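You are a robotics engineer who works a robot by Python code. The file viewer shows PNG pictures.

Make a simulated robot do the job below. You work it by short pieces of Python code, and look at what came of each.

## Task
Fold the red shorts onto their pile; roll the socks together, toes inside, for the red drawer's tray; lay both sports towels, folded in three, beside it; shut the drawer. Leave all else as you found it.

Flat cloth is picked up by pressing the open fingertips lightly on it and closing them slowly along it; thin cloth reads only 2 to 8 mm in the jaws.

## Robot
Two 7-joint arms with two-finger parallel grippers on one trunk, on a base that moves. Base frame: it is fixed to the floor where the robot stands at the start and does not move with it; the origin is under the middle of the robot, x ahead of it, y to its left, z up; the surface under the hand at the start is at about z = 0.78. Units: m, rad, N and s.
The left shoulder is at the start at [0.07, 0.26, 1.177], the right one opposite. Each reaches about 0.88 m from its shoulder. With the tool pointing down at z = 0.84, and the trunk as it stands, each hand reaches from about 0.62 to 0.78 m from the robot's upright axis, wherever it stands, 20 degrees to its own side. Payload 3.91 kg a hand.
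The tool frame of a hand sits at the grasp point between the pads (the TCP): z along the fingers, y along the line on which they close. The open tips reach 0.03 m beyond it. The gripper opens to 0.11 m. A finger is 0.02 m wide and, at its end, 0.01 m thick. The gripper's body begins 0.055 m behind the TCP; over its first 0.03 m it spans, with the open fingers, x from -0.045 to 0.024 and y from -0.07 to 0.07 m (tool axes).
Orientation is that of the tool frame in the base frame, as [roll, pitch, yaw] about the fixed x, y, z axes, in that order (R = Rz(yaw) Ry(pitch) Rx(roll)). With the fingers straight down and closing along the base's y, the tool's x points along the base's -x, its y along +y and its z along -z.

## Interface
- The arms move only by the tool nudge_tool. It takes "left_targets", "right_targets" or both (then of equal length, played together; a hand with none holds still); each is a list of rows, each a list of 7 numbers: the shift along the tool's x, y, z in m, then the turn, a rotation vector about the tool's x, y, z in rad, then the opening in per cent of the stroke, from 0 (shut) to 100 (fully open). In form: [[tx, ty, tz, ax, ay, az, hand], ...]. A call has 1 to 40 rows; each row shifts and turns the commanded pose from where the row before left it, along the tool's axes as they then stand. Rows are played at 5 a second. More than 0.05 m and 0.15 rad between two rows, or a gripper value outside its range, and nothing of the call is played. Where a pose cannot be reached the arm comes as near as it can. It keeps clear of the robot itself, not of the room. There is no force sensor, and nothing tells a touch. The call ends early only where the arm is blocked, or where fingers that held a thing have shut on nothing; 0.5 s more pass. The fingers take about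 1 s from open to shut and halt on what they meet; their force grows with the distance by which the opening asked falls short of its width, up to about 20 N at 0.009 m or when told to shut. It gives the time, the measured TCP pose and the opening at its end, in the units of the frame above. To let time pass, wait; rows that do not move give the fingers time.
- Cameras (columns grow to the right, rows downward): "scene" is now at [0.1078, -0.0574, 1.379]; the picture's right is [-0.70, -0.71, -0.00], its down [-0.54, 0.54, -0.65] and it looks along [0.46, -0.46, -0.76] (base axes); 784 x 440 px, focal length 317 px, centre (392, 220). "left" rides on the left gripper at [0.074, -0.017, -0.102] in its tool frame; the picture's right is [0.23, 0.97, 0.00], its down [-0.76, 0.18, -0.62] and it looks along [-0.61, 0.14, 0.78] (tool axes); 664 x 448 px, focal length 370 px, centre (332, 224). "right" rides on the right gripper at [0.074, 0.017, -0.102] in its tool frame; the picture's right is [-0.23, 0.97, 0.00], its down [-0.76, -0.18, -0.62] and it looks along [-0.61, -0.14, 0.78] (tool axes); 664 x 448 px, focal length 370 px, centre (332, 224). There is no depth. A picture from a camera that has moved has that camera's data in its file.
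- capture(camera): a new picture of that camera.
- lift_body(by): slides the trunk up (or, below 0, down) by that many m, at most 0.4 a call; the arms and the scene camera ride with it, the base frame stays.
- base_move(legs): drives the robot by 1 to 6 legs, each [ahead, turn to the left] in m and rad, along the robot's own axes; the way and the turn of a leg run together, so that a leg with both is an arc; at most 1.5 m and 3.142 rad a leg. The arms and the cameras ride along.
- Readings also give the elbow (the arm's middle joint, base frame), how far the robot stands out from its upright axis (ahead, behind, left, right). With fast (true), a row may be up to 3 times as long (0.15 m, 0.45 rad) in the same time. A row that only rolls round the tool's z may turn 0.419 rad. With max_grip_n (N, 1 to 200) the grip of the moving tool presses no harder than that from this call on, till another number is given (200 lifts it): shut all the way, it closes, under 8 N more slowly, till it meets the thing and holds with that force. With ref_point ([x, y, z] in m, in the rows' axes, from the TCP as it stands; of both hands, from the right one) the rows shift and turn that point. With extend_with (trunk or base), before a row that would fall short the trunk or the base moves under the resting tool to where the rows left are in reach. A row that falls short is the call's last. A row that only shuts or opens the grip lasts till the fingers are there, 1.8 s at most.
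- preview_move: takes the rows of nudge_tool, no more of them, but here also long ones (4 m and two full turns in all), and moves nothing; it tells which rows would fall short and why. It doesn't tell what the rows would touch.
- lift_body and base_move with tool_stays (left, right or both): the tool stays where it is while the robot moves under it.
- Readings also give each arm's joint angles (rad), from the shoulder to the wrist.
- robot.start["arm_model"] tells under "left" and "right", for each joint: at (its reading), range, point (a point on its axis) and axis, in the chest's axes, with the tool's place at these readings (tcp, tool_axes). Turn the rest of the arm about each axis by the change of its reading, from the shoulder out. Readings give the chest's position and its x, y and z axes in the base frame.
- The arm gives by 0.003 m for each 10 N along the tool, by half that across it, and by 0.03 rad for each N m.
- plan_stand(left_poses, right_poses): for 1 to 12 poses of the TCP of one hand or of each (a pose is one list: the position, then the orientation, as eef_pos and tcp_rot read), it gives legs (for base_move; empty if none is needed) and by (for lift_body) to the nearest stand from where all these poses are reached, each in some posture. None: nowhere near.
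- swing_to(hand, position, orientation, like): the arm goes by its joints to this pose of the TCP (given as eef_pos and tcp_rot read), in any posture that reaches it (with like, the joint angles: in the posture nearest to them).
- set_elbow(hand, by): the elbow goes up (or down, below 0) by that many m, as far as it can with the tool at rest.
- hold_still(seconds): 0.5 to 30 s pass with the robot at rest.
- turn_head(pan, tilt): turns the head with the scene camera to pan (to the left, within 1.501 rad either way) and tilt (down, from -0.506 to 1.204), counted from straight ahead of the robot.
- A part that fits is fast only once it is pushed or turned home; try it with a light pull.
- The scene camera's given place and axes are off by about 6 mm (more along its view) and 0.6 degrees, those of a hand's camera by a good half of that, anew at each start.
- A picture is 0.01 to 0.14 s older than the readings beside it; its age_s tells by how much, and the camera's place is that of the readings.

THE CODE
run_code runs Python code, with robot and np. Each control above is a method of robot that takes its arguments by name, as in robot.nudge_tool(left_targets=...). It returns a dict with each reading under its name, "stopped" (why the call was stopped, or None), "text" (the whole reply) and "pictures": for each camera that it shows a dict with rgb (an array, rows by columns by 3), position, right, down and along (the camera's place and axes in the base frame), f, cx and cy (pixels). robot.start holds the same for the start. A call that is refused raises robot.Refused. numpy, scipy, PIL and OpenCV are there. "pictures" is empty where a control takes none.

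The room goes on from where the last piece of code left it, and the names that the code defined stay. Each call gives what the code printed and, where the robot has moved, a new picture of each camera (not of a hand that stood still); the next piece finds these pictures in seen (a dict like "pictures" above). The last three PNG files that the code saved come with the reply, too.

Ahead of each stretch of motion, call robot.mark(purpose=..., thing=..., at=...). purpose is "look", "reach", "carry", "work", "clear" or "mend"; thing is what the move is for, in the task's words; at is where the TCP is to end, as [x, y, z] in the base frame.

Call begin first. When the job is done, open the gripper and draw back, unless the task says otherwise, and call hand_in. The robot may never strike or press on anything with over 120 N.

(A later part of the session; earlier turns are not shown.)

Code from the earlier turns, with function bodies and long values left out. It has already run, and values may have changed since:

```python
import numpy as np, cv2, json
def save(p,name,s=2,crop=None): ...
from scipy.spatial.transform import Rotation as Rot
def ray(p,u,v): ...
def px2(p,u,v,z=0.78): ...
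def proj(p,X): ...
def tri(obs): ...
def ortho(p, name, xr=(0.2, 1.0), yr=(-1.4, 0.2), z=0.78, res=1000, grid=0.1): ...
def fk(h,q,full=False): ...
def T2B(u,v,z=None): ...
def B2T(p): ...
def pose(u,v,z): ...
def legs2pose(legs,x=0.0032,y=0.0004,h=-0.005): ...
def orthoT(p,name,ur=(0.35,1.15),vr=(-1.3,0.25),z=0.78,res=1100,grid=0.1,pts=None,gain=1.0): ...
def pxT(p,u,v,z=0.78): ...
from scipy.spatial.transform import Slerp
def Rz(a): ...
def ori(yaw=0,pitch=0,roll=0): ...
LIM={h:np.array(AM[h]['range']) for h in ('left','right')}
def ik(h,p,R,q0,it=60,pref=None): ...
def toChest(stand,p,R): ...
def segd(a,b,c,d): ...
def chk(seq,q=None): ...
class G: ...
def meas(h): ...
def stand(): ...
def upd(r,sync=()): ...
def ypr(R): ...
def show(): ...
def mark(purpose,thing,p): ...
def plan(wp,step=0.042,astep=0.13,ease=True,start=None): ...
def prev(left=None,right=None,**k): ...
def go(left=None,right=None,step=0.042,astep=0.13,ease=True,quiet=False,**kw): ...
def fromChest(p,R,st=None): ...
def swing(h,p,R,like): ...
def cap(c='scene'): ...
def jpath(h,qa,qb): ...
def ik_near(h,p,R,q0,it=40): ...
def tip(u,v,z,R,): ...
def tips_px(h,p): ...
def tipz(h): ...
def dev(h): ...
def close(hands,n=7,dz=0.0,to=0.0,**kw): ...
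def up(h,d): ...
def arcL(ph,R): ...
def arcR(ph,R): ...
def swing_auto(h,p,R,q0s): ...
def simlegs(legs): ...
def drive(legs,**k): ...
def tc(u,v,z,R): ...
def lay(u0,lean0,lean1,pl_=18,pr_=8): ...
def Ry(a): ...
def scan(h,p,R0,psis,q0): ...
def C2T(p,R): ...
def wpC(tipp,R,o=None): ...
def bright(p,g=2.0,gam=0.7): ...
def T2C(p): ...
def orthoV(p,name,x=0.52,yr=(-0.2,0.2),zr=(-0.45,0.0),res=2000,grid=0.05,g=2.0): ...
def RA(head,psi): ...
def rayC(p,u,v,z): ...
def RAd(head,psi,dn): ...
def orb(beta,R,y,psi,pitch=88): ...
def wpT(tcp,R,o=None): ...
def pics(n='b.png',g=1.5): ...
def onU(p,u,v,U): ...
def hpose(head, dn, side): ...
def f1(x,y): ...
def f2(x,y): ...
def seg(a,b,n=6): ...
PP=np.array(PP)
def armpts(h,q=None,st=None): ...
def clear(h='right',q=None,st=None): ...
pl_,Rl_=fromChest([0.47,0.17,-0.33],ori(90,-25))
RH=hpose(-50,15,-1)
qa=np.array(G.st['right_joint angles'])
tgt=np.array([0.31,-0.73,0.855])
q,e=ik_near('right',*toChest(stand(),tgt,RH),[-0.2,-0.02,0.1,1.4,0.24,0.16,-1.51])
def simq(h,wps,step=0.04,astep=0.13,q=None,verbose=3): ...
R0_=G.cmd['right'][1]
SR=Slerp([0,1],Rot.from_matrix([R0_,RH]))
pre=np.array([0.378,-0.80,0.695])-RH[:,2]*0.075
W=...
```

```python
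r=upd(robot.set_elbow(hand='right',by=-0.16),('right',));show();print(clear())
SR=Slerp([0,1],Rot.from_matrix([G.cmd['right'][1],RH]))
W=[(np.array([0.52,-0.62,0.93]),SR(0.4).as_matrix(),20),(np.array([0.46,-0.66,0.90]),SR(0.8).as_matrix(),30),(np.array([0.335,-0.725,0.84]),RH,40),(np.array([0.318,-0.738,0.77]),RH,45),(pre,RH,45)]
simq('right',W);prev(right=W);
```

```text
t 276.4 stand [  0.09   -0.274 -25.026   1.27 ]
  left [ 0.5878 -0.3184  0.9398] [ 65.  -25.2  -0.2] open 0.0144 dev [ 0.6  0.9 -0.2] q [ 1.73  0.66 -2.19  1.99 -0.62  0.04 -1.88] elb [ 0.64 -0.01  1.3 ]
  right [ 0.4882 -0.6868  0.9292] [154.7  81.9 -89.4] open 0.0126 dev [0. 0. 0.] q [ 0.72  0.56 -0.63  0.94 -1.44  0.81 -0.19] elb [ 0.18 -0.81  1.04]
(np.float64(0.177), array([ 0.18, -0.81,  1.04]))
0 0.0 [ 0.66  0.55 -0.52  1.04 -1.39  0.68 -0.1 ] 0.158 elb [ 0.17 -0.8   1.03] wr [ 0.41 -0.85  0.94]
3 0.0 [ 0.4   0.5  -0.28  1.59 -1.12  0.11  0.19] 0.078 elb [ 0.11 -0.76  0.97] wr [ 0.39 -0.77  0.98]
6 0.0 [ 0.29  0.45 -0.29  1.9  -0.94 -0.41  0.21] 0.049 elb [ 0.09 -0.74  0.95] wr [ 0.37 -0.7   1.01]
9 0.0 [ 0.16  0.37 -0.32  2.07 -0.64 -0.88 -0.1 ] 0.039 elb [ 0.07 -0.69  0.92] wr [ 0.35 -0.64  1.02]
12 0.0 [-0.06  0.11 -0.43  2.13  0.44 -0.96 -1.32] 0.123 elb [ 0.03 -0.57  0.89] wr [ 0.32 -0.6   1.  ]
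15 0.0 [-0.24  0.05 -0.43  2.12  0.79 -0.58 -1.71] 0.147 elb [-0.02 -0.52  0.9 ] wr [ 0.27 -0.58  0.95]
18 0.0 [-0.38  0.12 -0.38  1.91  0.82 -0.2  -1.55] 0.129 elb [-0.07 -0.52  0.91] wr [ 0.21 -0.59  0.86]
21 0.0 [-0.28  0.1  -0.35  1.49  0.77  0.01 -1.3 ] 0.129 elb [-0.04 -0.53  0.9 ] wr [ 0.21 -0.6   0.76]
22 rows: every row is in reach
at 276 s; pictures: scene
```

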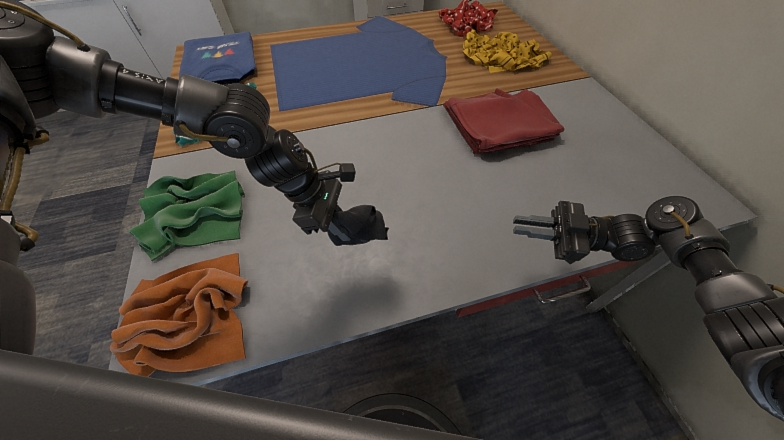

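```python
W=[(np.array([0.62,-0.64,0.93]),SR(0.4).as_matrix(),20),(np.array([0.62,-0.66,0.91]),SR(0.8).as_matrix(),30),(np.array([0.50,-0.69,0.885]),SR(0.95).as_matrix(),35),(np.array([0.335,-0.725,0.84]),RH,40),(np.array([0.318,-0.738,0.77]),RH,45),(pre,RH,45)]
simq('right',W);r=prev(right=W)
if 'every row' in r['text']:
    go(right=W[:2]);print(clear())
```

```text
0 0.0 [ 0.71  0.54 -0.57  0.98 -1.39  0.72 -0.13] 0.173 elb [ 0.18 -0.8   1.03] wr [ 0.42 -0.85  0.94]
3 0.0 [ 0.6   0.45 -0.4   1.28 -1.11  0.19  0.1 ] 0.147 elb [ 0.18 -0.77  1.  ] wr [ 0.45 -0.79  0.98]
6 0.0 [ 0.56  0.38 -0.43  1.5  -0.89 -0.28  0.12] 0.139 elb [ 0.18 -0.75  0.98] wr [ 0.47 -0.73  1.01]
9 0.0 [ 0.48  0.35 -0.52  1.69 -0.59 -0.72 -0.04] 0.12 elb [ 0.17 -0.72  0.96] wr [ 0.46 -0.67  1.02]
12 0.0 [ 0.48  0.32 -0.83  1.73  0.2  -0.99 -0.55] 0.123 elb [ 0.17 -0.71  0.96] wr [ 0.46 -0.61  1.01]
15 0.0 [ 0.63  0.29 -1.33  1.6   1.16 -1.06 -1.04] 0.169 elb [ 0.21 -0.71  0.98] wr [ 0.45 -0.57  0.98]
18 0.003 [ 0.2   0.23 -0.99  1.82  1.42 -0.63 -1.64] 0.094 elb [ 0.1  -0.63  0.91] wr [ 0.35 -0.57  0.94]
21 0.0 [-0.08  0.38 -0.94  1.99  1.42 -0.44 -1.6 ] 0.035 elb [-0.02 -0.64  0.91] wr [ 0.24 -0.58  0.91]
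24 0.0 [-0.13  0.43 -0.96  1.67  1.33 -0.33 -1.21] 0.019 elb [-0.04 -0.65  0.92] wr [ 0.2  -0.6   0.82]
27 rows: every row is in reach
t 280.0 stand [  0.089  -0.274 -25.026   1.27 ]
  left [ 0.5875 -0.3186  0.94  ] [ 65.  -25.2  -0.2] open 0.0144 dev [0.3 0.7 0. ] q [ 1.73  0.66 -2.19  1.99 -0.62  0.04 -1.88] elb [ 0.64 -0.01  1.3 ]
  right [ 0.6194 -0.6596  0.9099] [ 55.5  13.9 -63. ] open 0.0336 dev [-0.6  0.4 -0.1] q [ 0.65  0.32 -1.26  1.63  0.85 -1.08 -0.79] elb [ 0.22 -0.72  0.98]
(np.float64(0.168), array([ 0.21, -0.72,  0.98]))
at 280 s; pictures: scene, right
```

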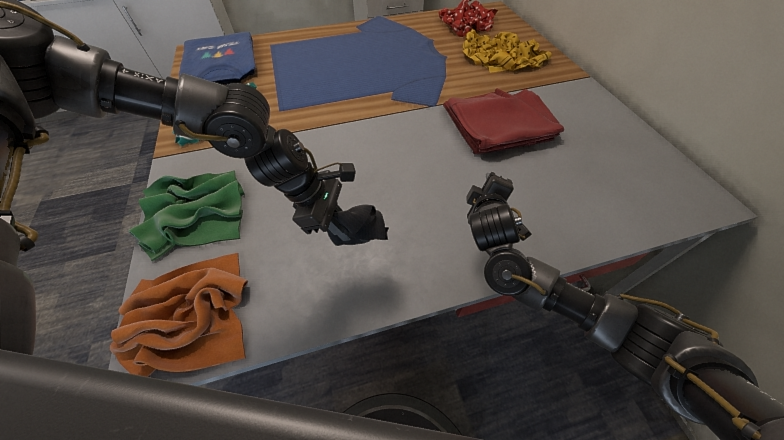

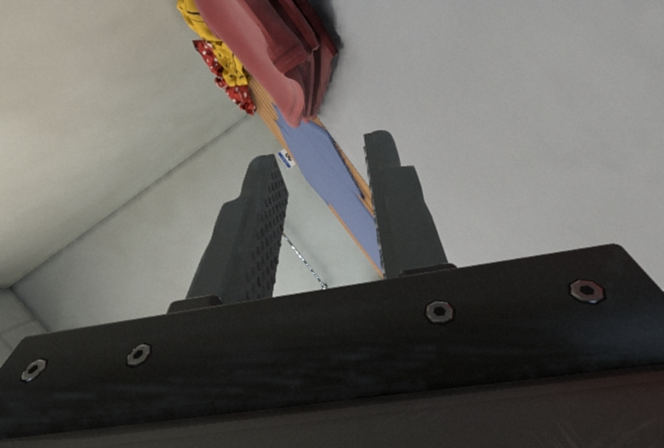

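```python
import inspect
show()
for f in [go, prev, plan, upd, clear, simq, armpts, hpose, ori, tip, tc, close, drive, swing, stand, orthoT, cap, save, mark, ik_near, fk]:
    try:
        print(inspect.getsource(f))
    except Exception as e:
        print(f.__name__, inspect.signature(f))
ps=cap('scene'); save(ps,'s.png',2)
```

```text
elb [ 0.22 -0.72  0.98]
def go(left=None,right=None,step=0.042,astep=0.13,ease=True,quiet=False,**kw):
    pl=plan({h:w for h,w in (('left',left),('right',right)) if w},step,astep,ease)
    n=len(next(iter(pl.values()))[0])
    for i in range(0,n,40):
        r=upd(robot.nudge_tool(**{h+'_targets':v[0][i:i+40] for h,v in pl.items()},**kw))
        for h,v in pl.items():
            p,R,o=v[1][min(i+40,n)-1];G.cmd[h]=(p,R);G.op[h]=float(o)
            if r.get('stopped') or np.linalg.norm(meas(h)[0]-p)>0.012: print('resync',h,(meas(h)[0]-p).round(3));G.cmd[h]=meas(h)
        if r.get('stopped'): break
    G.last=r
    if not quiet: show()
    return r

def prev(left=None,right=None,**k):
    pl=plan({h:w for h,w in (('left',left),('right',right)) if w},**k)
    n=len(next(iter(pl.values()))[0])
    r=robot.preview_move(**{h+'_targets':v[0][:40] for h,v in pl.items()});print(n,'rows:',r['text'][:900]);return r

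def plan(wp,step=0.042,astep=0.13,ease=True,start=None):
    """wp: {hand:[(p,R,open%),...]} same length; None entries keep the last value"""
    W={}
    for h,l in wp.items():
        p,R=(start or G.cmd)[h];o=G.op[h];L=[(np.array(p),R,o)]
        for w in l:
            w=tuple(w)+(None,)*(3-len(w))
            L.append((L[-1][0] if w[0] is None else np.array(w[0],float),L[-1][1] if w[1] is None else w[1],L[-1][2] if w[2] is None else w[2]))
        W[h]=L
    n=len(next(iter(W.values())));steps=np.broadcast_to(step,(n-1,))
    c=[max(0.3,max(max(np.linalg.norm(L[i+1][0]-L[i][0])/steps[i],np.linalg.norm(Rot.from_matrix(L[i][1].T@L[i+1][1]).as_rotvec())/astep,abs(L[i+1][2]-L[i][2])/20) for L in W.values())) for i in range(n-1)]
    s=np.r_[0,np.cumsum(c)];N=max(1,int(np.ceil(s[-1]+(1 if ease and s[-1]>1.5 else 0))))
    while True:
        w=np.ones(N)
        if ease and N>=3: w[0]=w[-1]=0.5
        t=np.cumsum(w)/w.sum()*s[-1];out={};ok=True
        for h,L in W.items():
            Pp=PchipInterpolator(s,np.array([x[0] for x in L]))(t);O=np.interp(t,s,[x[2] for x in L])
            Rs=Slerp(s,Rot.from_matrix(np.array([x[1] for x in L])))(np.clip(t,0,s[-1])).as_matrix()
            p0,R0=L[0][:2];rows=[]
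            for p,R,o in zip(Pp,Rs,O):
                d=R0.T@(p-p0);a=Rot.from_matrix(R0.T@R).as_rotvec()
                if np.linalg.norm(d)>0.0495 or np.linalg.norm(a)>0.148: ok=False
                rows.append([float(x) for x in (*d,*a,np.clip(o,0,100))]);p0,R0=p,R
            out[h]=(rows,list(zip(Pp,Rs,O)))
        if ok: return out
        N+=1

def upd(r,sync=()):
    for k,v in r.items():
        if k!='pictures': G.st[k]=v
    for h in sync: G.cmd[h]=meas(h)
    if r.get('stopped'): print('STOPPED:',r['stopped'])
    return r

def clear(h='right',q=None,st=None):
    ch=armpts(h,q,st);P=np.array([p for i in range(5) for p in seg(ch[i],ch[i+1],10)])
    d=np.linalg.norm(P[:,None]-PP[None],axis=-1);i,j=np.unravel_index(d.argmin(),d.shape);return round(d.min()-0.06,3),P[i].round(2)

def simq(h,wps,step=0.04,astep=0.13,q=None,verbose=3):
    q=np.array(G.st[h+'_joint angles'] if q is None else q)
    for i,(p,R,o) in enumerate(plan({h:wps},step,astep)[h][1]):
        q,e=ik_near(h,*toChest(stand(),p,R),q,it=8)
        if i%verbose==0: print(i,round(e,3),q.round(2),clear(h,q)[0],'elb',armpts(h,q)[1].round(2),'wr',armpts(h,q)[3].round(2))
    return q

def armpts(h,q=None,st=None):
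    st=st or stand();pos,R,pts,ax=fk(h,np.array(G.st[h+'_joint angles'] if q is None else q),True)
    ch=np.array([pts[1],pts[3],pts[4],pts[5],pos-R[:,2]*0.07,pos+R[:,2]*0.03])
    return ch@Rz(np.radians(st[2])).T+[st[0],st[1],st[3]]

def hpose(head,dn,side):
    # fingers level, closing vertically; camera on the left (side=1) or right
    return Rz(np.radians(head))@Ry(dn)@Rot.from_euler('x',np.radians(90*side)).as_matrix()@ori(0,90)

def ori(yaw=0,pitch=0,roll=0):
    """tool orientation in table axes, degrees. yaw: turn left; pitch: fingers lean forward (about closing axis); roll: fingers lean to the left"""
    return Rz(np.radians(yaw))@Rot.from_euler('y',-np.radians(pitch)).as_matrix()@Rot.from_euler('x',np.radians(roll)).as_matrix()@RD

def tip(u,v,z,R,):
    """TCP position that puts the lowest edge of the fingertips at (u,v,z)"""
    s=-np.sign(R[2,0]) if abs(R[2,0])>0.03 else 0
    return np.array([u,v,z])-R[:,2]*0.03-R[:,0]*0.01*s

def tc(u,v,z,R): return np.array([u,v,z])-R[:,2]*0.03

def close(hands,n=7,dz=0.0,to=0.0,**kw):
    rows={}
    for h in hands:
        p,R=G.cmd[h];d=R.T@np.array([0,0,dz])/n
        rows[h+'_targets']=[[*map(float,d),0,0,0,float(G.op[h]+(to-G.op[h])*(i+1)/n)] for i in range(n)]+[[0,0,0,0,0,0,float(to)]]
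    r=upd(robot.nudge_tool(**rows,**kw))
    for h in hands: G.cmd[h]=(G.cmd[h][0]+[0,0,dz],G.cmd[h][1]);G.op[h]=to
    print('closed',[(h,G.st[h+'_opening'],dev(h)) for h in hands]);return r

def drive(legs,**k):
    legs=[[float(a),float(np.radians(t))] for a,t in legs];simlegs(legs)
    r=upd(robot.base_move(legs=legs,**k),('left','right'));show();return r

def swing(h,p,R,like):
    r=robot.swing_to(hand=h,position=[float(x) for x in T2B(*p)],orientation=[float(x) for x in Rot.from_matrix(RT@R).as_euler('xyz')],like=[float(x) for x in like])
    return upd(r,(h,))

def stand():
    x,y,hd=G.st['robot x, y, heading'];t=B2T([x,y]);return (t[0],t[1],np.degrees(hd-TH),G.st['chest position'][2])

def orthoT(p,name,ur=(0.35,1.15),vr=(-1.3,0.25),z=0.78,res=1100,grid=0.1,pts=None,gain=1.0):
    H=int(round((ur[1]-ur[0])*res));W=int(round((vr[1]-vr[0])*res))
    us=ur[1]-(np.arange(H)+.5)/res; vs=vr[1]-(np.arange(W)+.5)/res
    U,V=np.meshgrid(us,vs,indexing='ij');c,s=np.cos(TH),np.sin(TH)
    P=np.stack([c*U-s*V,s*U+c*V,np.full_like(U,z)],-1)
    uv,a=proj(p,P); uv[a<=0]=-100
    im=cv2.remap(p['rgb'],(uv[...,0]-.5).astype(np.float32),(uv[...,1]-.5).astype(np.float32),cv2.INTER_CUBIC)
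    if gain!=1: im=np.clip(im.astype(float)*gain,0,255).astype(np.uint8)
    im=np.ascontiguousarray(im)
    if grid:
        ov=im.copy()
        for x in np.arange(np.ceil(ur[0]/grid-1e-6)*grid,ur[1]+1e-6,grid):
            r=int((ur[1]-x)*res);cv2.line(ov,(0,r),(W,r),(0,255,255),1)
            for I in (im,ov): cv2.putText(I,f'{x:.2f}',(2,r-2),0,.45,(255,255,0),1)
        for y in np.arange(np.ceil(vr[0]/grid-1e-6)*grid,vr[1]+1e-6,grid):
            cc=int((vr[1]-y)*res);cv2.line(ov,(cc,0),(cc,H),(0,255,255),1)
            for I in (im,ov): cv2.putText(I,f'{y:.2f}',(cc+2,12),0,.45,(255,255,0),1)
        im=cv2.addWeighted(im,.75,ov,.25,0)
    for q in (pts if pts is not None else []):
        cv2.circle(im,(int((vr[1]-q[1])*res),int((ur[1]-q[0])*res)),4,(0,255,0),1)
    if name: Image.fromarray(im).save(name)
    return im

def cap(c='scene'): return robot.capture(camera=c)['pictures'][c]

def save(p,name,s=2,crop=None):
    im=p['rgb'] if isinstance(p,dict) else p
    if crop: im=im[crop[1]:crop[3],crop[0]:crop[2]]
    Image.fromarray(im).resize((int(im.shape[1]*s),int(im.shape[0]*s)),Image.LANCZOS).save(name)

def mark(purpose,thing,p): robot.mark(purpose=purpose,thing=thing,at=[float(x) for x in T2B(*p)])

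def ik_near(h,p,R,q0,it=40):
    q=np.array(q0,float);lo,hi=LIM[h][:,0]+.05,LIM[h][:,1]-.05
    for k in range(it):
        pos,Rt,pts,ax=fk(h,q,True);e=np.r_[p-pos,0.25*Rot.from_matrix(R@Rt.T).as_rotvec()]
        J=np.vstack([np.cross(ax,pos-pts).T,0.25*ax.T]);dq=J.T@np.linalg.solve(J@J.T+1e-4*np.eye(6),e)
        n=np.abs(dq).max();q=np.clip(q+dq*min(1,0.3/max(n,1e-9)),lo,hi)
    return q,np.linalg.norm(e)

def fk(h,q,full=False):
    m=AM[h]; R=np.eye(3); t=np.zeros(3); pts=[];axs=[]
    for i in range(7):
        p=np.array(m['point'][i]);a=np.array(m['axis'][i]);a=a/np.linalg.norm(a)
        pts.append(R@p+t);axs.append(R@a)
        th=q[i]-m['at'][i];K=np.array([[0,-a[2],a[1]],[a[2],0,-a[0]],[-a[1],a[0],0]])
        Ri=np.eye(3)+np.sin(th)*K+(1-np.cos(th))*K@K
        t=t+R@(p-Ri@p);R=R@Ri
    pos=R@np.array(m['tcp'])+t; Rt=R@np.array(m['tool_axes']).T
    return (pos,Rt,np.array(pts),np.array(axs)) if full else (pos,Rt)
at 280 s; pictures: s.png
```

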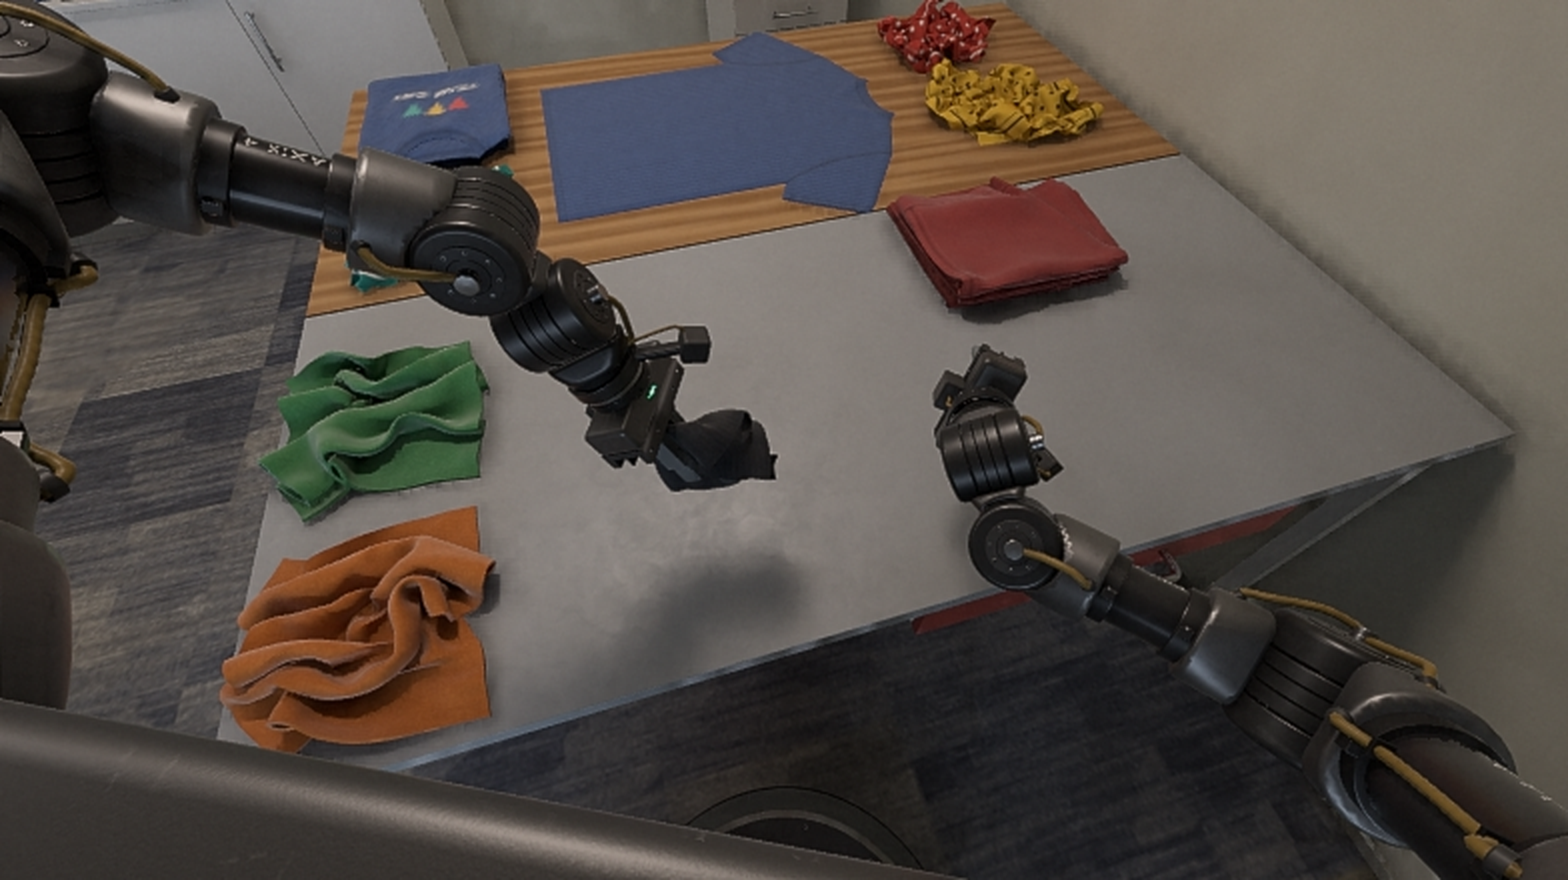

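```python
show()
print(G.st['right_joint angles'], LIM['right'].round(2).tolist())
print(RH.round(2), pre)
print([ (np.array(w[0]).round(3), ypr(w[1])) for w in W])
print(PP.shape, PP.min(0), PP.max(0))
```

```text
t 280.0 stand [  0.089  -0.274 -25.026   1.27 ]
  left [ 0.5875 -0.3186  0.94  ] [ 65.  -25.2  -0.2] open 0.0144 dev [0.3 0.7 0. ] q [ 1.73  0.66 -2.19  1.99 -0.62  0.04 -1.88] elb [ 0.64 -0.01  1.3 ]
  right [ 0.6194 -0.6596  0.9099] [ 55.5  13.9 -63. ] open 0.0336 dev [-0.6  0.4 -0.1] q [ 0.65  0.32 -1.26  1.63  0.85 -1.08 -0.79] elb [ 0.22 -0.72  0.98]
[0.649, 0.321, -1.262, 1.63, 0.846, -1.079, -0.789] [[-1.15, 2.97], [-0.4, 2.57], [-2.57, 2.57], [0.03, 2.51], [-1.47, 1.47], [-1.5, 1.5], [-3.0, 3.0]]
[[-0.77 -0.17  0.62]
 [-0.64  0.2  -0.74]
 [-0.   -0.97 -0.26]] [ 0.33143361 -0.74450434  0.71441143]
[(array([ 0.62, -0.64,  0.93]), array([ 81.1,  48. , -47.8])), (array([ 0.62, -0.66,  0.91]), array([ 55.1,  13.8, -62.8])), (array([ 0.5  , -0.69 ,  0.885]), array([ 44. ,   3.1, -71.6])), (array([ 0.335, -0.725,  0.84 ]), array([ 40.,  -0., -75.])), (array([ 0.318, -0.738,  0.77 ]), array([ 40.,  -0., -75.])), (array([ 0.331, -0.745,  0.714]), array([ 40.,  -0., -75.]))]
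(158, 3) [-0.40704327 -1.11027864  0.85097986] [ 0.02732663 -0.56397614  1.2224044 ]
at 280 s; pictures: none, as the robot has not moved
```

```python
def nullsweep(h,q,dirn=1,n=40,st=None):
    q=np.array(q,float);p,R=fk(h,q);out=[q.copy()];last=None
    for k in range(n):
        pos,Rt,pts,ax=fk(h,q,True)
        J=np.vstack([np.cross(ax,pos-pts).T,0.25*ax.T]);v=np.linalg.svd(J)[2][-1]
        if last is None:
            dz=armpts(h,q+1e-3*v,st)[1][2]-armpts(h,q,st)[1][2]; v=v*np.sign(dz)*dirn
        elif v@last<0: v=-v
        last=v;q,e=ik_near(h,p,R,q+0.1*v,it=6)
        if e>2e-3: break
        out.append(q.copy())
    return out
q0=np.array(G.st['right_joint angles'])
S=nullsweep('right',q0,-1)
for i,q in enumerate(S[::3]): print(i*3,q.round(2),armpts('right',q)[1].round(3),armpts('right',q)[3].round(2),clear('right',q)[0])
```

```text
0 [ 0.65  0.32 -1.26  1.63  0.85 -1.08 -0.79] [ 0.213 -0.72   0.982] [ 0.47 -0.58  0.99] 0.168
3 [ 0.54  0.25 -1.08  1.63  0.84 -1.01 -0.97] [ 0.199 -0.688  0.958] [ 0.47 -0.58  0.99] 0.154
6 [ 0.44  0.16 -0.89  1.63  0.81 -0.94 -1.15] [ 0.188 -0.649  0.937] [ 0.47 -0.58  0.99] 0.154
9 [ 0.35  0.06 -0.7   1.64  0.76 -0.86 -1.32] [ 0.182 -0.605  0.923] [ 0.47 -0.58  0.99] 0.171
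12 [ 0.28 -0.07 -0.52  1.65  0.69 -0.8  -1.48] [ 0.179 -0.558  0.916] [ 0.47 -0.58  0.99] 0.202
15 [ 0.24 -0.2  -0.34  1.66  0.6  -0.74 -1.64] [ 0.183 -0.509  0.919] [ 0.47 -0.58  0.99] 0.241
18 [ 0.21 -0.35 -0.16  1.67  0.5  -0.68 -1.79] [ 0.192 -0.463  0.93 ] [ 0.47 -0.58  0.99] 0.258
at 280 s; pictures: none, as the robot has not moved
```

```python
W2=[W[2],W[3],W[4],W[5]]
pull=[(np.array([0.378,-0.80,0.695]),RH,45),(np.array([0.06,-0.80,0.695]),RH,0)]
for k in (8,11):
    print('--',k); q=simq('right',W2+pull,q=S[k],verbose=2)
```

```text
-- 8
0 0.0 [ 0.37  0.1  -0.78  1.65  0.84 -0.88 -1.3 ] 0.159 elb [ 0.18 -0.62  0.93] wr [ 0.46 -0.58  0.99]
2 0.0 [ 0.32  0.13 -0.86  1.71  1.1  -0.8  -1.48] 0.141 elb [ 0.16 -0.62  0.92] wr [ 0.42 -0.57  0.97]
4 0.0 [ 0.24  0.15 -0.9   1.75  1.27 -0.69 -1.61] 0.126 elb [ 0.13 -0.62  0.91] wr [ 0.39 -0.57  0.95]
6 0.0 [ 0.16  0.2  -0.92  1.83  1.36 -0.6  -1.66] 0.102 elb [ 0.09 -0.62  0.9 ] wr [ 0.35 -0.57  0.94]
8 0.0 [ 0.06  0.28 -0.94  1.92  1.4  -0.54 -1.66] 0.074 elb [ 0.04 -0.63  0.9 ] wr [ 0.3  -0.57  0.93]
10 0.0 [-0.05  0.35 -0.94  1.98  1.42 -0.46 -1.62] 0.044 elb [-0.   -0.64  0.91] wr [ 0.25 -0.58  0.91]
12 0.0 [-0.11  0.4  -0.94  1.97  1.42 -0.4  -1.55] 0.026 elb [-0.03 -0.64  0.91] wr [ 0.22 -0.58  0.89]
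14 0.0 [-0.14  0.43 -0.95  1.83  1.37 -0.36 -1.37] 0.017 elb [-0.04 -0.65  0.92] wr [ 0.2  -0.59  0.85]
16 0.0 [-0.12  0.41 -0.96  1.61  1.3  -0.31 -1.16] 0.024 elb [-0.04 -0.64  0.91] wr [ 0.2 -0.6  0.8]
18 0.0 [-0.08  0.35 -0.94  1.38  1.23 -0.27 -1.01] 0.044 elb [-0.01 -0.63  0.91] wr [ 0.22 -0.61  0.76]
20 0.0 [ 0.02  0.34 -0.9   1.21  1.11 -0.27 -0.89] 0.05 elb [ 0.02 -0.65  0.91] wr [ 0.25 -0.65  0.75]
22 0.0 [ 0.05  0.34 -0.89  1.17  1.07 -0.27 -0.86] 0.05 elb [ 0.03 -0.65  0.91] wr [ 0.26 -0.66  0.74]
24 0.0 [ 0.03  0.36 -0.89  1.19  1.08 -0.26 -0.86] 0.044 elb [ 0.02 -0.65  0.91] wr [ 0.25 -0.66  0.74]
26 0.0 [-0.02  0.39 -0.9   1.24  1.11 -0.26 -0.86] 0.032 elb [ 0.   -0.66  0.91] wr [ 0.22 -0.66  0.74]
28 0.0 [-0.09  0.44 -0.9   1.3   1.14 -0.24 -0.84] 0.011 elb [-0.03 -0.66  0.92] wr [ 0.19 -0.66  0.74]
30 0.0 [-0.19  0.5  -0.91  1.35  1.19 -0.2  -0.81] -0.008 elb [-0.07 -0.67  0.93] wr [ 0.13 -0.66  0.74]
32 0.0 [-0.32  0.57 -0.91  1.38  1.25 -0.14 -0.73] -0.019 elb [-0.11 -0.67  0.95] wr [ 0.06 -0.66  0.74]
34 0.0 [-0.47  0.62 -0.9   1.33  1.33 -0.04 -0.58] -0.029 elb [-0.16 -0.67  0.97] wr [-0.03 -0.66  0.74]
-- 11
0 0.0 [ 0.3  -0.02 -0.59  1.66  0.76 -0.81 -1.46] 0.186 elb [ 0.18 -0.58  0.92] wr [ 0.46 -0.58  0.99]
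2 0.0 [ 0.22  0.01 -0.65  1.73  0.96 -0.72 -1.6 ] 0.169 elb [ 0.15 -0.57  0.91] wr [ 0.42 -0.57  0.97]
4 0.0 [ 0.14  0.04 -0.68  1.78  1.1  -0.6  -1.7 ] 0.158 elb [ 0.11 -0.57  0.9 ] wr [ 0.39 -0.57  0.95]
6 0.0 [ 0.05  0.09 -0.7   1.85  1.15 -0.52 -1.73] 0.14 elb [ 0.08 -0.57  0.89] wr [ 0.35 -0.57  0.94]
8 0.0 [-0.06  0.17 -0.7   1.95  1.18 -0.46 -1.71] 0.11 elb [ 0.02 -0.58  0.89] wr [ 0.3  -0.57  0.93]
10 0.0 [-0.17  0.24 -0.71  2.    1.19 -0.4  -1.67] 0.083 elb [-0.02 -0.59  0.9 ] wr [ 0.25 -0.58  0.91]
12 0.0 [-0.24  0.3  -0.71  1.99  1.19 -0.34 -1.59] 0.065 elb [-0.05 -0.6   0.91] wr [ 0.22 -0.58  0.89]
14 0.0 [-0.26  0.33 -0.7   1.86  1.15 -0.28 -1.43] 0.054 elb [-0.06 -0.6   0.91] wr [ 0.2  -0.59  0.85]
16 0.0 [-0.24  0.31 -0.7   1.64  1.1  -0.2  -1.25] 0.058 elb [-0.06 -0.6   0.91] wr [ 0.2 -0.6  0.8]
18 0.0 [-0.18  0.26 -0.69  1.42  1.05 -0.13 -1.12] 0.075 elb [-0.03 -0.59  0.9 ] wr [ 0.22 -0.61  0.76]
20 0.0 [-0.06  0.26 -0.65  1.25  0.96 -0.13 -1.03] 0.074 elb [ 0.01 -0.61  0.9 ] wr [ 0.25 -0.65  0.75]
22 0.0 [-0.03  0.26 -0.64  1.21  0.93 -0.13 -1.  ] 0.074 elb [ 0.02 -0.62  0.9 ] wr [ 0.26 -0.66  0.74]
24 0.0 [-0.05  0.28 -0.64  1.24  0.94 -0.13 -1.  ] 0.067 elb [ 0.01 -0.62  0.9 ] wr [ 0.25 -0.66  0.74]
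26 0.0 [-0.1   0.31 -0.64  1.28  0.95 -0.12 -0.99] 0.055 elb [-0.01 -0.62  0.9 ] wr [ 0.22 -0.66  0.74]
28 0.0 [-0.18  0.35 -0.64  1.34  0.97 -0.11 -0.97] 0.042 elb [-0.04 -0.62  0.91] wr [ 0.19 -0.66  0.74]
30 0.0 [-0.29  0.41 -0.63  1.4   1.   -0.07 -0.93] 0.024 elb [-0.08 -0.63  0.92] wr [ 0.13 -0.66  0.74]
32 0.0 [-0.43  0.47 -0.61  1.43  1.05 -0.   -0.84] 0.005 elb [-0.13 -0.63  0.95] wr [ 0.06 -0.66  0.74]
34 0.0 [-0.59  0.52 -0.58  1.39  1.11  0.12 -0.7 ] 0.005 elb [-0.18 -0.63  0.98] wr [-0.03 -0.66  0.74]
at 280 s; pictures: none, as the robot has not moved
```

```python
p1=np.array([0.318,-0.738,0.77])
q,e=ik_near('right',*toChest(stand(),p1,RH),[-0.3,0.1,-0.3,1.6,0.7,0,-1.4]);print(q.round(2),e)
fam=nullsweep('right',q,1,15)[::-1]+nullsweep('right',q,-1,15)[1:]
for i,q in enumerate(fam[::2]): print(i*2,q.round(2),armpts('right',q)[1].round(3),clear('right',q)[0])
for k in (15,18):
    print('--',k); q=simq('right',W2+pull,q=S[k],verbose=4)
```

```text
[-0.38  0.09 -0.3   1.76  0.73 -0.09 -1.46] 1.7988629753275624e-16
0 [-0.39 -0.32  0.27  1.79  0.1  -0.   -1.73] [-0.009 -0.392  0.924] 0.19
2 [-0.41 -0.24  0.16  1.79  0.23 -0.01 -1.68] [-0.027 -0.412  0.919] 0.19
4 [-0.41 -0.16  0.04  1.79  0.36 -0.02 -1.62] [-0.043 -0.435  0.915] 0.19
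6 [-0.41 -0.07 -0.07  1.78  0.48 -0.04 -1.56] [-0.056 -0.46   0.912] 0.187
8 [-0.4   0.01 -0.19  1.77  0.61 -0.07 -1.51] [-0.065 -0.487  0.91 ] 0.162
10 [-0.38  0.09 -0.3   1.76  0.73 -0.09 -1.46] [-0.07  -0.515  0.908] 0.137
12 [-0.35  0.17 -0.42  1.75  0.86 -0.13 -1.4 ] [-0.071 -0.543  0.908] 0.112
14 [-0.31  0.24 -0.54  1.73  0.98 -0.17 -1.36] [-0.069 -0.571  0.909] 0.085
16 [-0.26  0.31 -0.67  1.72  1.09 -0.22 -1.31] [-0.063 -0.597  0.91 ] 0.06
18 [-0.21  0.37 -0.8   1.7   1.2  -0.27 -1.27] [-0.054 -0.622  0.912] 0.04
20 [-0.14  0.42 -0.93  1.69  1.31 -0.32 -1.23] [-0.042 -0.644  0.915] 0.023
22 [-0.08  0.46 -1.07  1.67  1.41 -0.38 -1.2 ] [-0.028 -0.664  0.919] 0.007
-- 15
0 0.0 [ 0.22 -0.2  -0.35  1.67  0.64 -0.72 -1.66] 0.238 elb [ 0.18 -0.51  0.92] wr [ 0.46 -0.58  0.99]
4 0.0 [ 0.04 -0.15 -0.41  1.81  0.85 -0.5  -1.83] 0.215 elb [ 0.11 -0.5   0.9 ] wr [ 0.39 -0.57  0.95]
8 0.0 [-0.18 -0.03 -0.42  1.97  0.87 -0.39 -1.8 ] 0.174 elb [ 0.02 -0.5   0.89] wr [ 0.3  -0.57  0.93]
12 0.0 [-0.36  0.09 -0.39  2.01  0.85 -0.27 -1.66] 0.139 elb [-0.06 -0.51  0.91] wr [ 0.22 -0.58  0.89]
16 0.0 [-0.35  0.13 -0.36  1.69  0.79 -0.08 -1.39] 0.125 elb [-0.06 -0.53  0.91] wr [ 0.2 -0.6  0.8]
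20 0.0 [-0.14  0.11 -0.31  1.31  0.7   0.02 -1.24] 0.12 elb [ 0.01 -0.56  0.89] wr [ 0.25 -0.65  0.75]
24 0.0 [-0.13  0.13 -0.29  1.29  0.68  0.02 -1.22] 0.113 elb [ 0.01 -0.57  0.89] wr [ 0.25 -0.66  0.74]
28 0.0 [-0.27  0.19 -0.28  1.4   0.69  0.04 -1.18] 0.095 elb [-0.05 -0.57  0.9 ] wr [ 0.19 -0.66  0.74]
32 0.0 [-0.53  0.29 -0.22  1.49  0.7   0.15 -1.04] 0.066 elb [-0.14 -0.56  0.94] wr [ 0.06 -0.66  0.74]
-- 18
0 0.0 [ 0.19 -0.34 -0.17  1.68  0.53 -0.67 -1.81] 0.258 elb [ 0.19 -0.46  0.93] wr [ 0.46 -0.58  0.99]
4 0.0 [-0.01 -0.3  -0.22  1.82  0.66 -0.44 -1.93] 0.253 elb [ 0.12 -0.44  0.91] wr [ 0.39 -0.57  0.95]
8 0.0 [-0.23 -0.2  -0.21  1.98  0.63 -0.35 -1.87] 0.22 elb [ 0.03 -0.44  0.9 ] wr [ 0.3  -0.57  0.93]
12 0.0 [-0.41 -0.09 -0.17  2.02  0.59 -0.23 -1.73] 0.193 elb [-0.05 -0.45  0.91] wr [ 0.22 -0.58  0.89]
16 0.0 [-0.39 -0.03 -0.12  1.71  0.54 -0.01 -1.51] 0.174 elb [-0.05 -0.48  0.91] wr [ 0.2 -0.6  0.8]
20 0.0 [-0.17 -0.01 -0.07  1.34  0.49  0.1  -1.4 ] 0.158 elb [ 0.02 -0.52  0.89] wr [ 0.25 -0.65  0.75]
24 0.0 [-0.16  0.01 -0.06  1.32  0.48  0.1  -1.38] 0.151 elb [ 0.02 -0.53  0.89] wr [ 0.25 -0.66  0.74]
28 0.0 [-0.29  0.05 -0.03  1.42  0.46  0.11 -1.33] 0.137 elb [-0.04 -0.52  0.9 ] wr [ 0.19 -0.66  0.74]
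32 0.0 [-0.55  0.14  0.03  1.52  0.43  0.22 -1.2 ] 0.109 elb [-0.13 -0.52  0.93] wr [ 0.06 -0.66  0.74]
at 280 s; pictures: none, as the robot has not moved
```

```python
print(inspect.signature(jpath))
pS=np.array([0.32,-0.735,0.86])
qS,e=ik_near('right',*toChest(stand(),pS,RH),[-0.38,-0.08,-0.17,2.0,0.6,-0.25,-1.75]);print(qS.round(2),e)
for t in np.linspace(0,1,9):
    q=q0+(qS-q0)*t;ch=armpts('right',q);print(round(t,2),'elb',ch[1].round(2),'wr',ch[3].round(2),'body',ch[4].round(2),'tip',ch[5].round(2),clear('right',q)[0])
```

```text
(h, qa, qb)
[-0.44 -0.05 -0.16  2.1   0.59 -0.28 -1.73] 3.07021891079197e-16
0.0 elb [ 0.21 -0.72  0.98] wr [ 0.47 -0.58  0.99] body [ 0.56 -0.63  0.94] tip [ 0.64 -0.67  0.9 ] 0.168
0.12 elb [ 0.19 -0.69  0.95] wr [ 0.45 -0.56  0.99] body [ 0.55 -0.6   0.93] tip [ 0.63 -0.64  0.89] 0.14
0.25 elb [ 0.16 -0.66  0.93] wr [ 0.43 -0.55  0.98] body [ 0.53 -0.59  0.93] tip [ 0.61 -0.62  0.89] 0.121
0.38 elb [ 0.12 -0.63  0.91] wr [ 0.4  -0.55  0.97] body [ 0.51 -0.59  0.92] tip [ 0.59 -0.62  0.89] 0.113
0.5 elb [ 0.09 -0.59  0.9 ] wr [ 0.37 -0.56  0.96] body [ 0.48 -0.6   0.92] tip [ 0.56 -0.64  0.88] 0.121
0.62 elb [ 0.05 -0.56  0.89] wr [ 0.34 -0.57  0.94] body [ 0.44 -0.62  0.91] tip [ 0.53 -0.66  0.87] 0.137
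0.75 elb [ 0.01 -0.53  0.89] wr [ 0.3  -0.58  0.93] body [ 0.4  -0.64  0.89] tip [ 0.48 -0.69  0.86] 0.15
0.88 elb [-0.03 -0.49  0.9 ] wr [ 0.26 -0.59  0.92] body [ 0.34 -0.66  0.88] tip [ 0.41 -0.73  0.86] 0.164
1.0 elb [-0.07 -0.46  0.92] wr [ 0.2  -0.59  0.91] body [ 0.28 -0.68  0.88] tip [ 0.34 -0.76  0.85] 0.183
at 280 s; pictures: none, as the robot has not moved
```

```python
mark('reach','red drawer handle',[0.378,-0.80,0.695])
try:
    r=swing('right',pS,RH,qS);show();print(clear('right'))
except robot.Refused as e: print('refused',e)
```

```text
t 282.8 stand [  0.09   -0.274 -25.026   1.27 ]
  left [ 0.5876 -0.3183  0.9396] [ 65.  -25.2  -0.2] open 0.0144 dev [ 0.4  0.9 -0.4] q [ 1.73  0.66 -2.19  1.99 -0.62  0.04 -1.88] elb [ 0.64 -0.01  1.3 ]
  right [ 0.3202 -0.735   0.8596] [ 39.8  -0.2 -74.9] open 0.0336 dev [0. 0. 0.] q [-0.45 -0.07 -0.16  2.1   0.6  -0.27 -1.74] elb [-0.07 -0.46  0.92]
(np.float64(0.187), array([-0.06, -0.46,  0.96]))
at 283 s; pictures: scene, right
```

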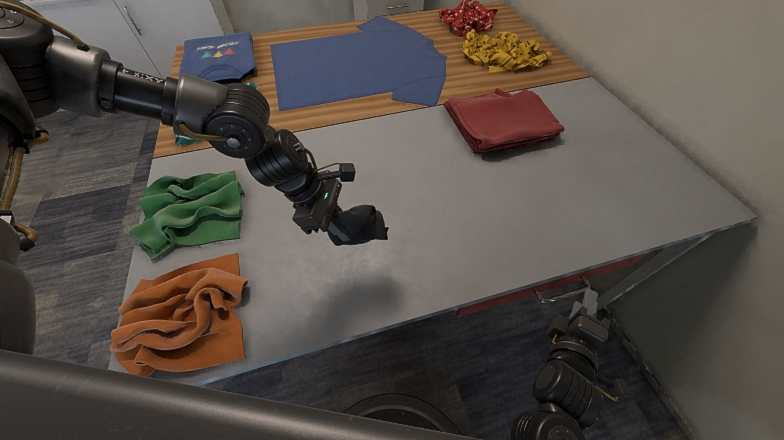

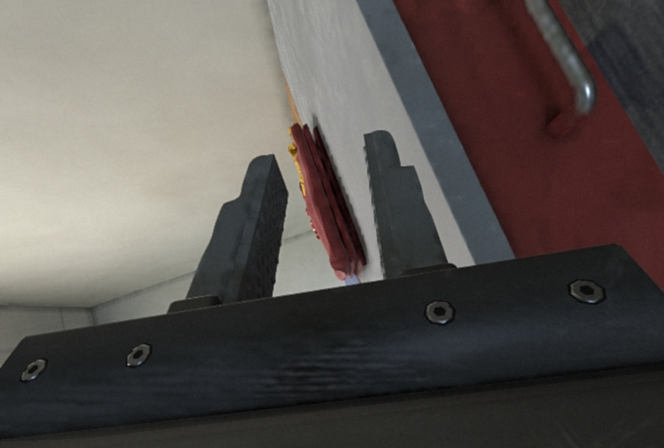

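```python
Ps,Pr=seen['scene'],seen['right']
save(Ps,'a.png',6,(510,260,640,340)); save(Pr,'b.png',4,(480,0,664,160))
```

```text
at 283 s; pictures: a.png, b.png
```

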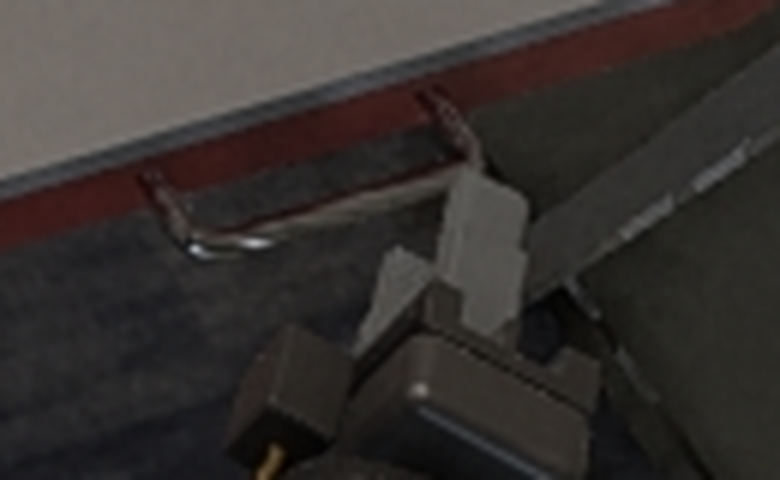

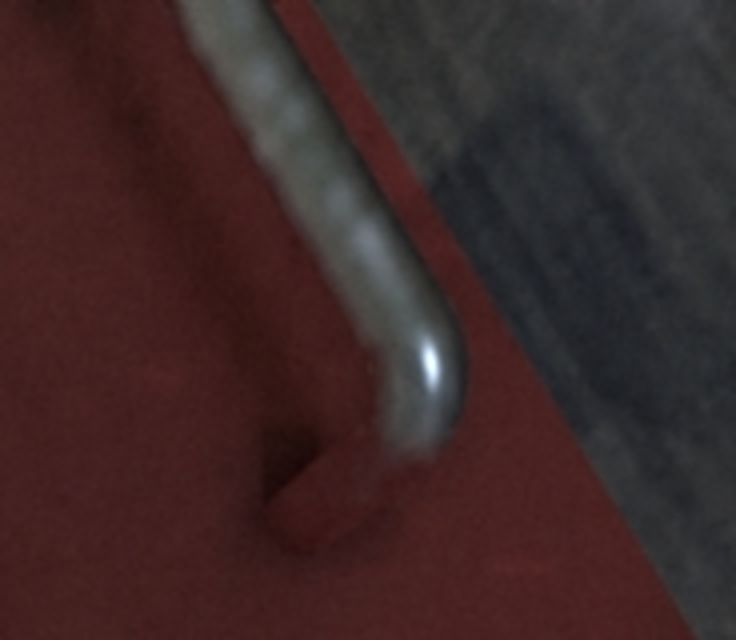

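```python
X,res=tri([(Ps,510+203/6,260+247/6),(Pr,480+425/4,385/4)]);print(B2T(X),X[2],res)
X,res=tri([(Ps,510+150/6,260+178/6),(Pr,480+310/4,510/4)]);print(B2T(X),X[2],res)
print(onU(Pr,480+225/4,5,0.378), onU(Pr,480+385/4,290/4,0.378))
print(pxT(Ps,510+470/6,260+175/6,0.695),pxT(Ps,510+300/6,260+222/6,0.695))
```

```text
[ 0.38775819 -0.7685918   0.69684939] 0.6968493937166396 [array([-1. ,  0.8]), array([-5.7, -2.3])]
[ 0.42229186 -0.76592952  0.69356244] 0.6935624415904561 [array([-0.9,  0.7]), array([-4.2, -1.9])]
[ 0.378      -0.82530233  0.70178051] [ 0.378      -0.77781352  0.70153961]
[ 0.38552615 -0.90128112  0.695     ] [ 0.38748527 -0.81881166  0.695     ]
at 283 s; pictures: none, as the robot has not moved
```

```python
RH2=hpose(-46,7,-1);pg=np.array([0.384,-0.805,0.696]);pre2=pg-RH2[:,2]*0.07
wp=[([0.322,-0.742,0.77],RH,45),(pre2+[0,0,0.004],RH2,45),(pg,RH2,45)]
q=simq('right',wp+[([0.06,-0.805,0.696],RH2,0)],verbose=3)
r=prev(right=wp)
if 'every row' in r['text']:
    go(right=wp,step=[0.042,0.035,0.025]);print(clear('right'))
```

```text
0 0.0 [-0.44 -0.05 -0.15  2.06  0.59 -0.25 -1.7 ] 0.183 elb [-0.07 -0.46  0.91] wr [ 0.2  -0.59  0.9 ]
3 0.0 [-0.4  -0.03 -0.13  1.81  0.55 -0.08 -1.55] 0.174 elb [-0.06 -0.48  0.91] wr [ 0.2  -0.6   0.83]
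6 0.0 [-0.29  0.   -0.11  1.4   0.5   0.29 -1.38] 0.156 elb [-0.03 -0.5   0.9 ] wr [ 0.2  -0.62  0.74]
9 0.0 [-0.1   0.03 -0.07  1.18  0.46  0.32 -1.33] 0.143 elb [ 0.03 -0.54  0.89] wr [ 0.25 -0.67  0.72]
12 0.0 [-0.12  0.04 -0.07  1.19  0.46  0.32 -1.33] 0.141 elb [ 0.03 -0.54  0.89] wr [ 0.25 -0.67  0.72]
15 0.0 [-0.19  0.06 -0.06  1.25  0.45  0.32 -1.31] 0.133 elb [-0.   -0.54  0.89] wr [ 0.21 -0.67  0.72]
18 0.0 [-0.32  0.11 -0.04  1.34  0.45  0.35 -1.25] 0.121 elb [-0.05 -0.54  0.9 ] wr [ 0.15 -0.67  0.72]
21 0.0 [-0.51  0.16  0.03  1.39  0.44  0.46 -1.15] 0.103 elb [-0.12 -0.53  0.93] wr [ 0.05 -0.67  0.72]
24 0.0 [-0.68  0.2   0.13  1.33  0.44  0.65 -1.  ] 0.086 elb [-0.18 -0.52  0.96] wr [-0.07 -0.67  0.72]
7 rows: every row is in reach
t 284.8 stand [  0.089  -0.274 -25.026   1.27 ]
  left [ 0.5875 -0.3185  0.9396] [ 65.  -25.2  -0.2] open 0.0144 dev [ 0.3  0.8 -0.4] q [ 1.73  0.66 -2.19  1.99 -0.62  0.04 -1.88] elb [ 0.64 -0.01  1.3 ]
  right [ 0.3845 -0.8051  0.6966] [ 44.    0.2 -83.2] open 0.0498 dev [ 0.5 -0.1  0.6] q [-0.11  0.03 -0.08  1.18  0.47  0.32 -1.33] elb [ 0.03 -0.55  0.89]
(np.float64(0.145), array([ 0.03, -0.54,  0.93]))
at 285 s; pictures: scene, right
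```

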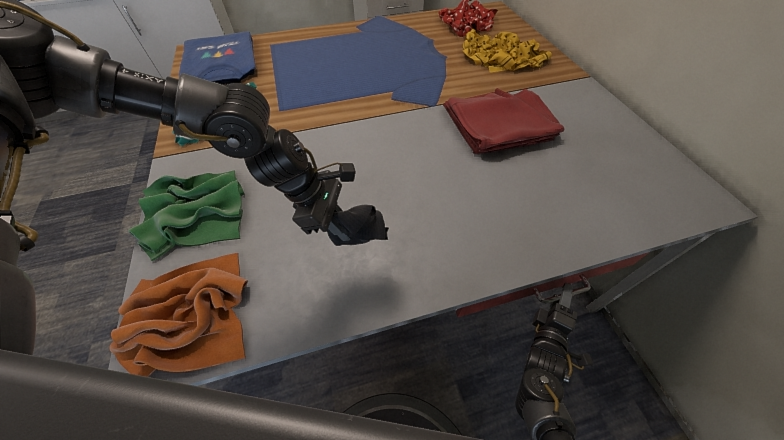

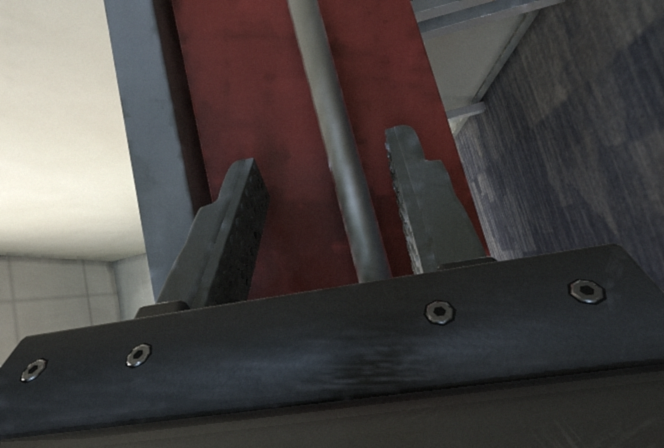

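```python
Pr=seen['right'];b1=onU(Pr,347,185,0.387);b2=onU(Pr,303,5,0.387);print(b1,b2)
dz=float(np.clip(b1[2]-0.696+0.0,-0.005,0.005));print(dz)
mark('work','red drawer',[0.26,-0.805,0.696])
close(['right'],n=5,dz=dz,max_grip_n=200)
p=G.cmd['right'][0]
go(right=[(p+[-0.03,0,0],RH2,0),(p+[-0.12,0,0],RH2,0)],step=[0.012,0.03]);print(clear('right'))
```

```text
[ 0.387      -0.81248504  0.68946572] [ 0.387      -0.88507571  0.68811293]
-0.005
closed [('right', 0.0144, array([-0.4,  0.9, -3.5]))]
t 288.0 stand [  0.089  -0.274 -25.026   1.27 ]
  left [ 0.5891 -0.3203  0.9388] [ 65.  -25.    0.1] open 0.0144 dev [ 1.9 -1.  -1.2] q [ 1.73  0.65 -2.19  1.98 -0.63  0.05 -1.88] elb [ 0.64 -0.01  1.3 ]
  right [ 0.2726 -0.8051  0.6875] [ 44.6  -0.2 -83. ] open 0.0141 dev [ 8.6 -0.1 -3.5] q [-0.34  0.11 -0.04  1.31  0.46  0.39 -1.23] elb [-0.06 -0.54  0.9 ]
(np.float64(0.12), array([-0.05, -0.54,  0.95]))
at 288 s; pictures: scene, right
```

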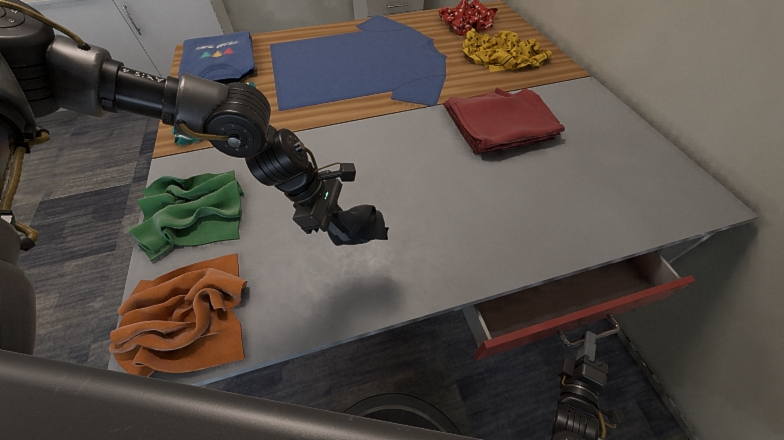

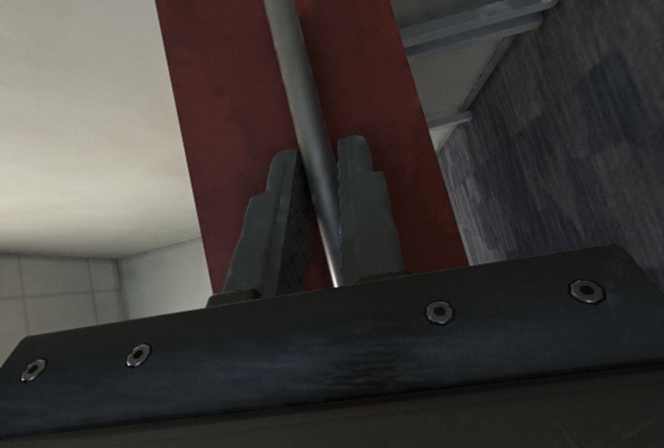

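```python
mark('work','red drawer',[0.135,-0.805,0.688])
go(right=[([0.135,-0.805,0.6885],RH2,0)],step=0.025);print(clear('right'))
save(cap('scene'),'a.png',4,(430,220,784,440))
```

```text
STOPPED: stopped in row 5 (right hand): the held thing left the tool; the commanded pose is now the measured one
resync right [ 0.041 -0.     0.001]
t 289.7 stand [  0.089  -0.274 -25.026   1.27 ]
  left [ 0.5875 -0.3171  0.9398] [ 64.9 -25.1  -0.1] open 0.0144 dev [ 0.3  2.2 -0.2] q [ 1.73  0.66 -2.19  1.99 -0.63  0.05 -1.89] elb [ 0.64 -0.01  1.3 ]
  right [ 0.1761 -0.8051  0.6891] [ 44.1   0.2 -83.1] open 0.0 dev [0. 0. 0.] q [-0.51  0.16  0.01  1.35  0.46  0.48 -1.12] elb [-0.12 -0.53  0.93]
(np.float64(0.104), array([-0.11, -0.54,  0.91]))
at 290 s; pictures: scene, right, left, a.png
```

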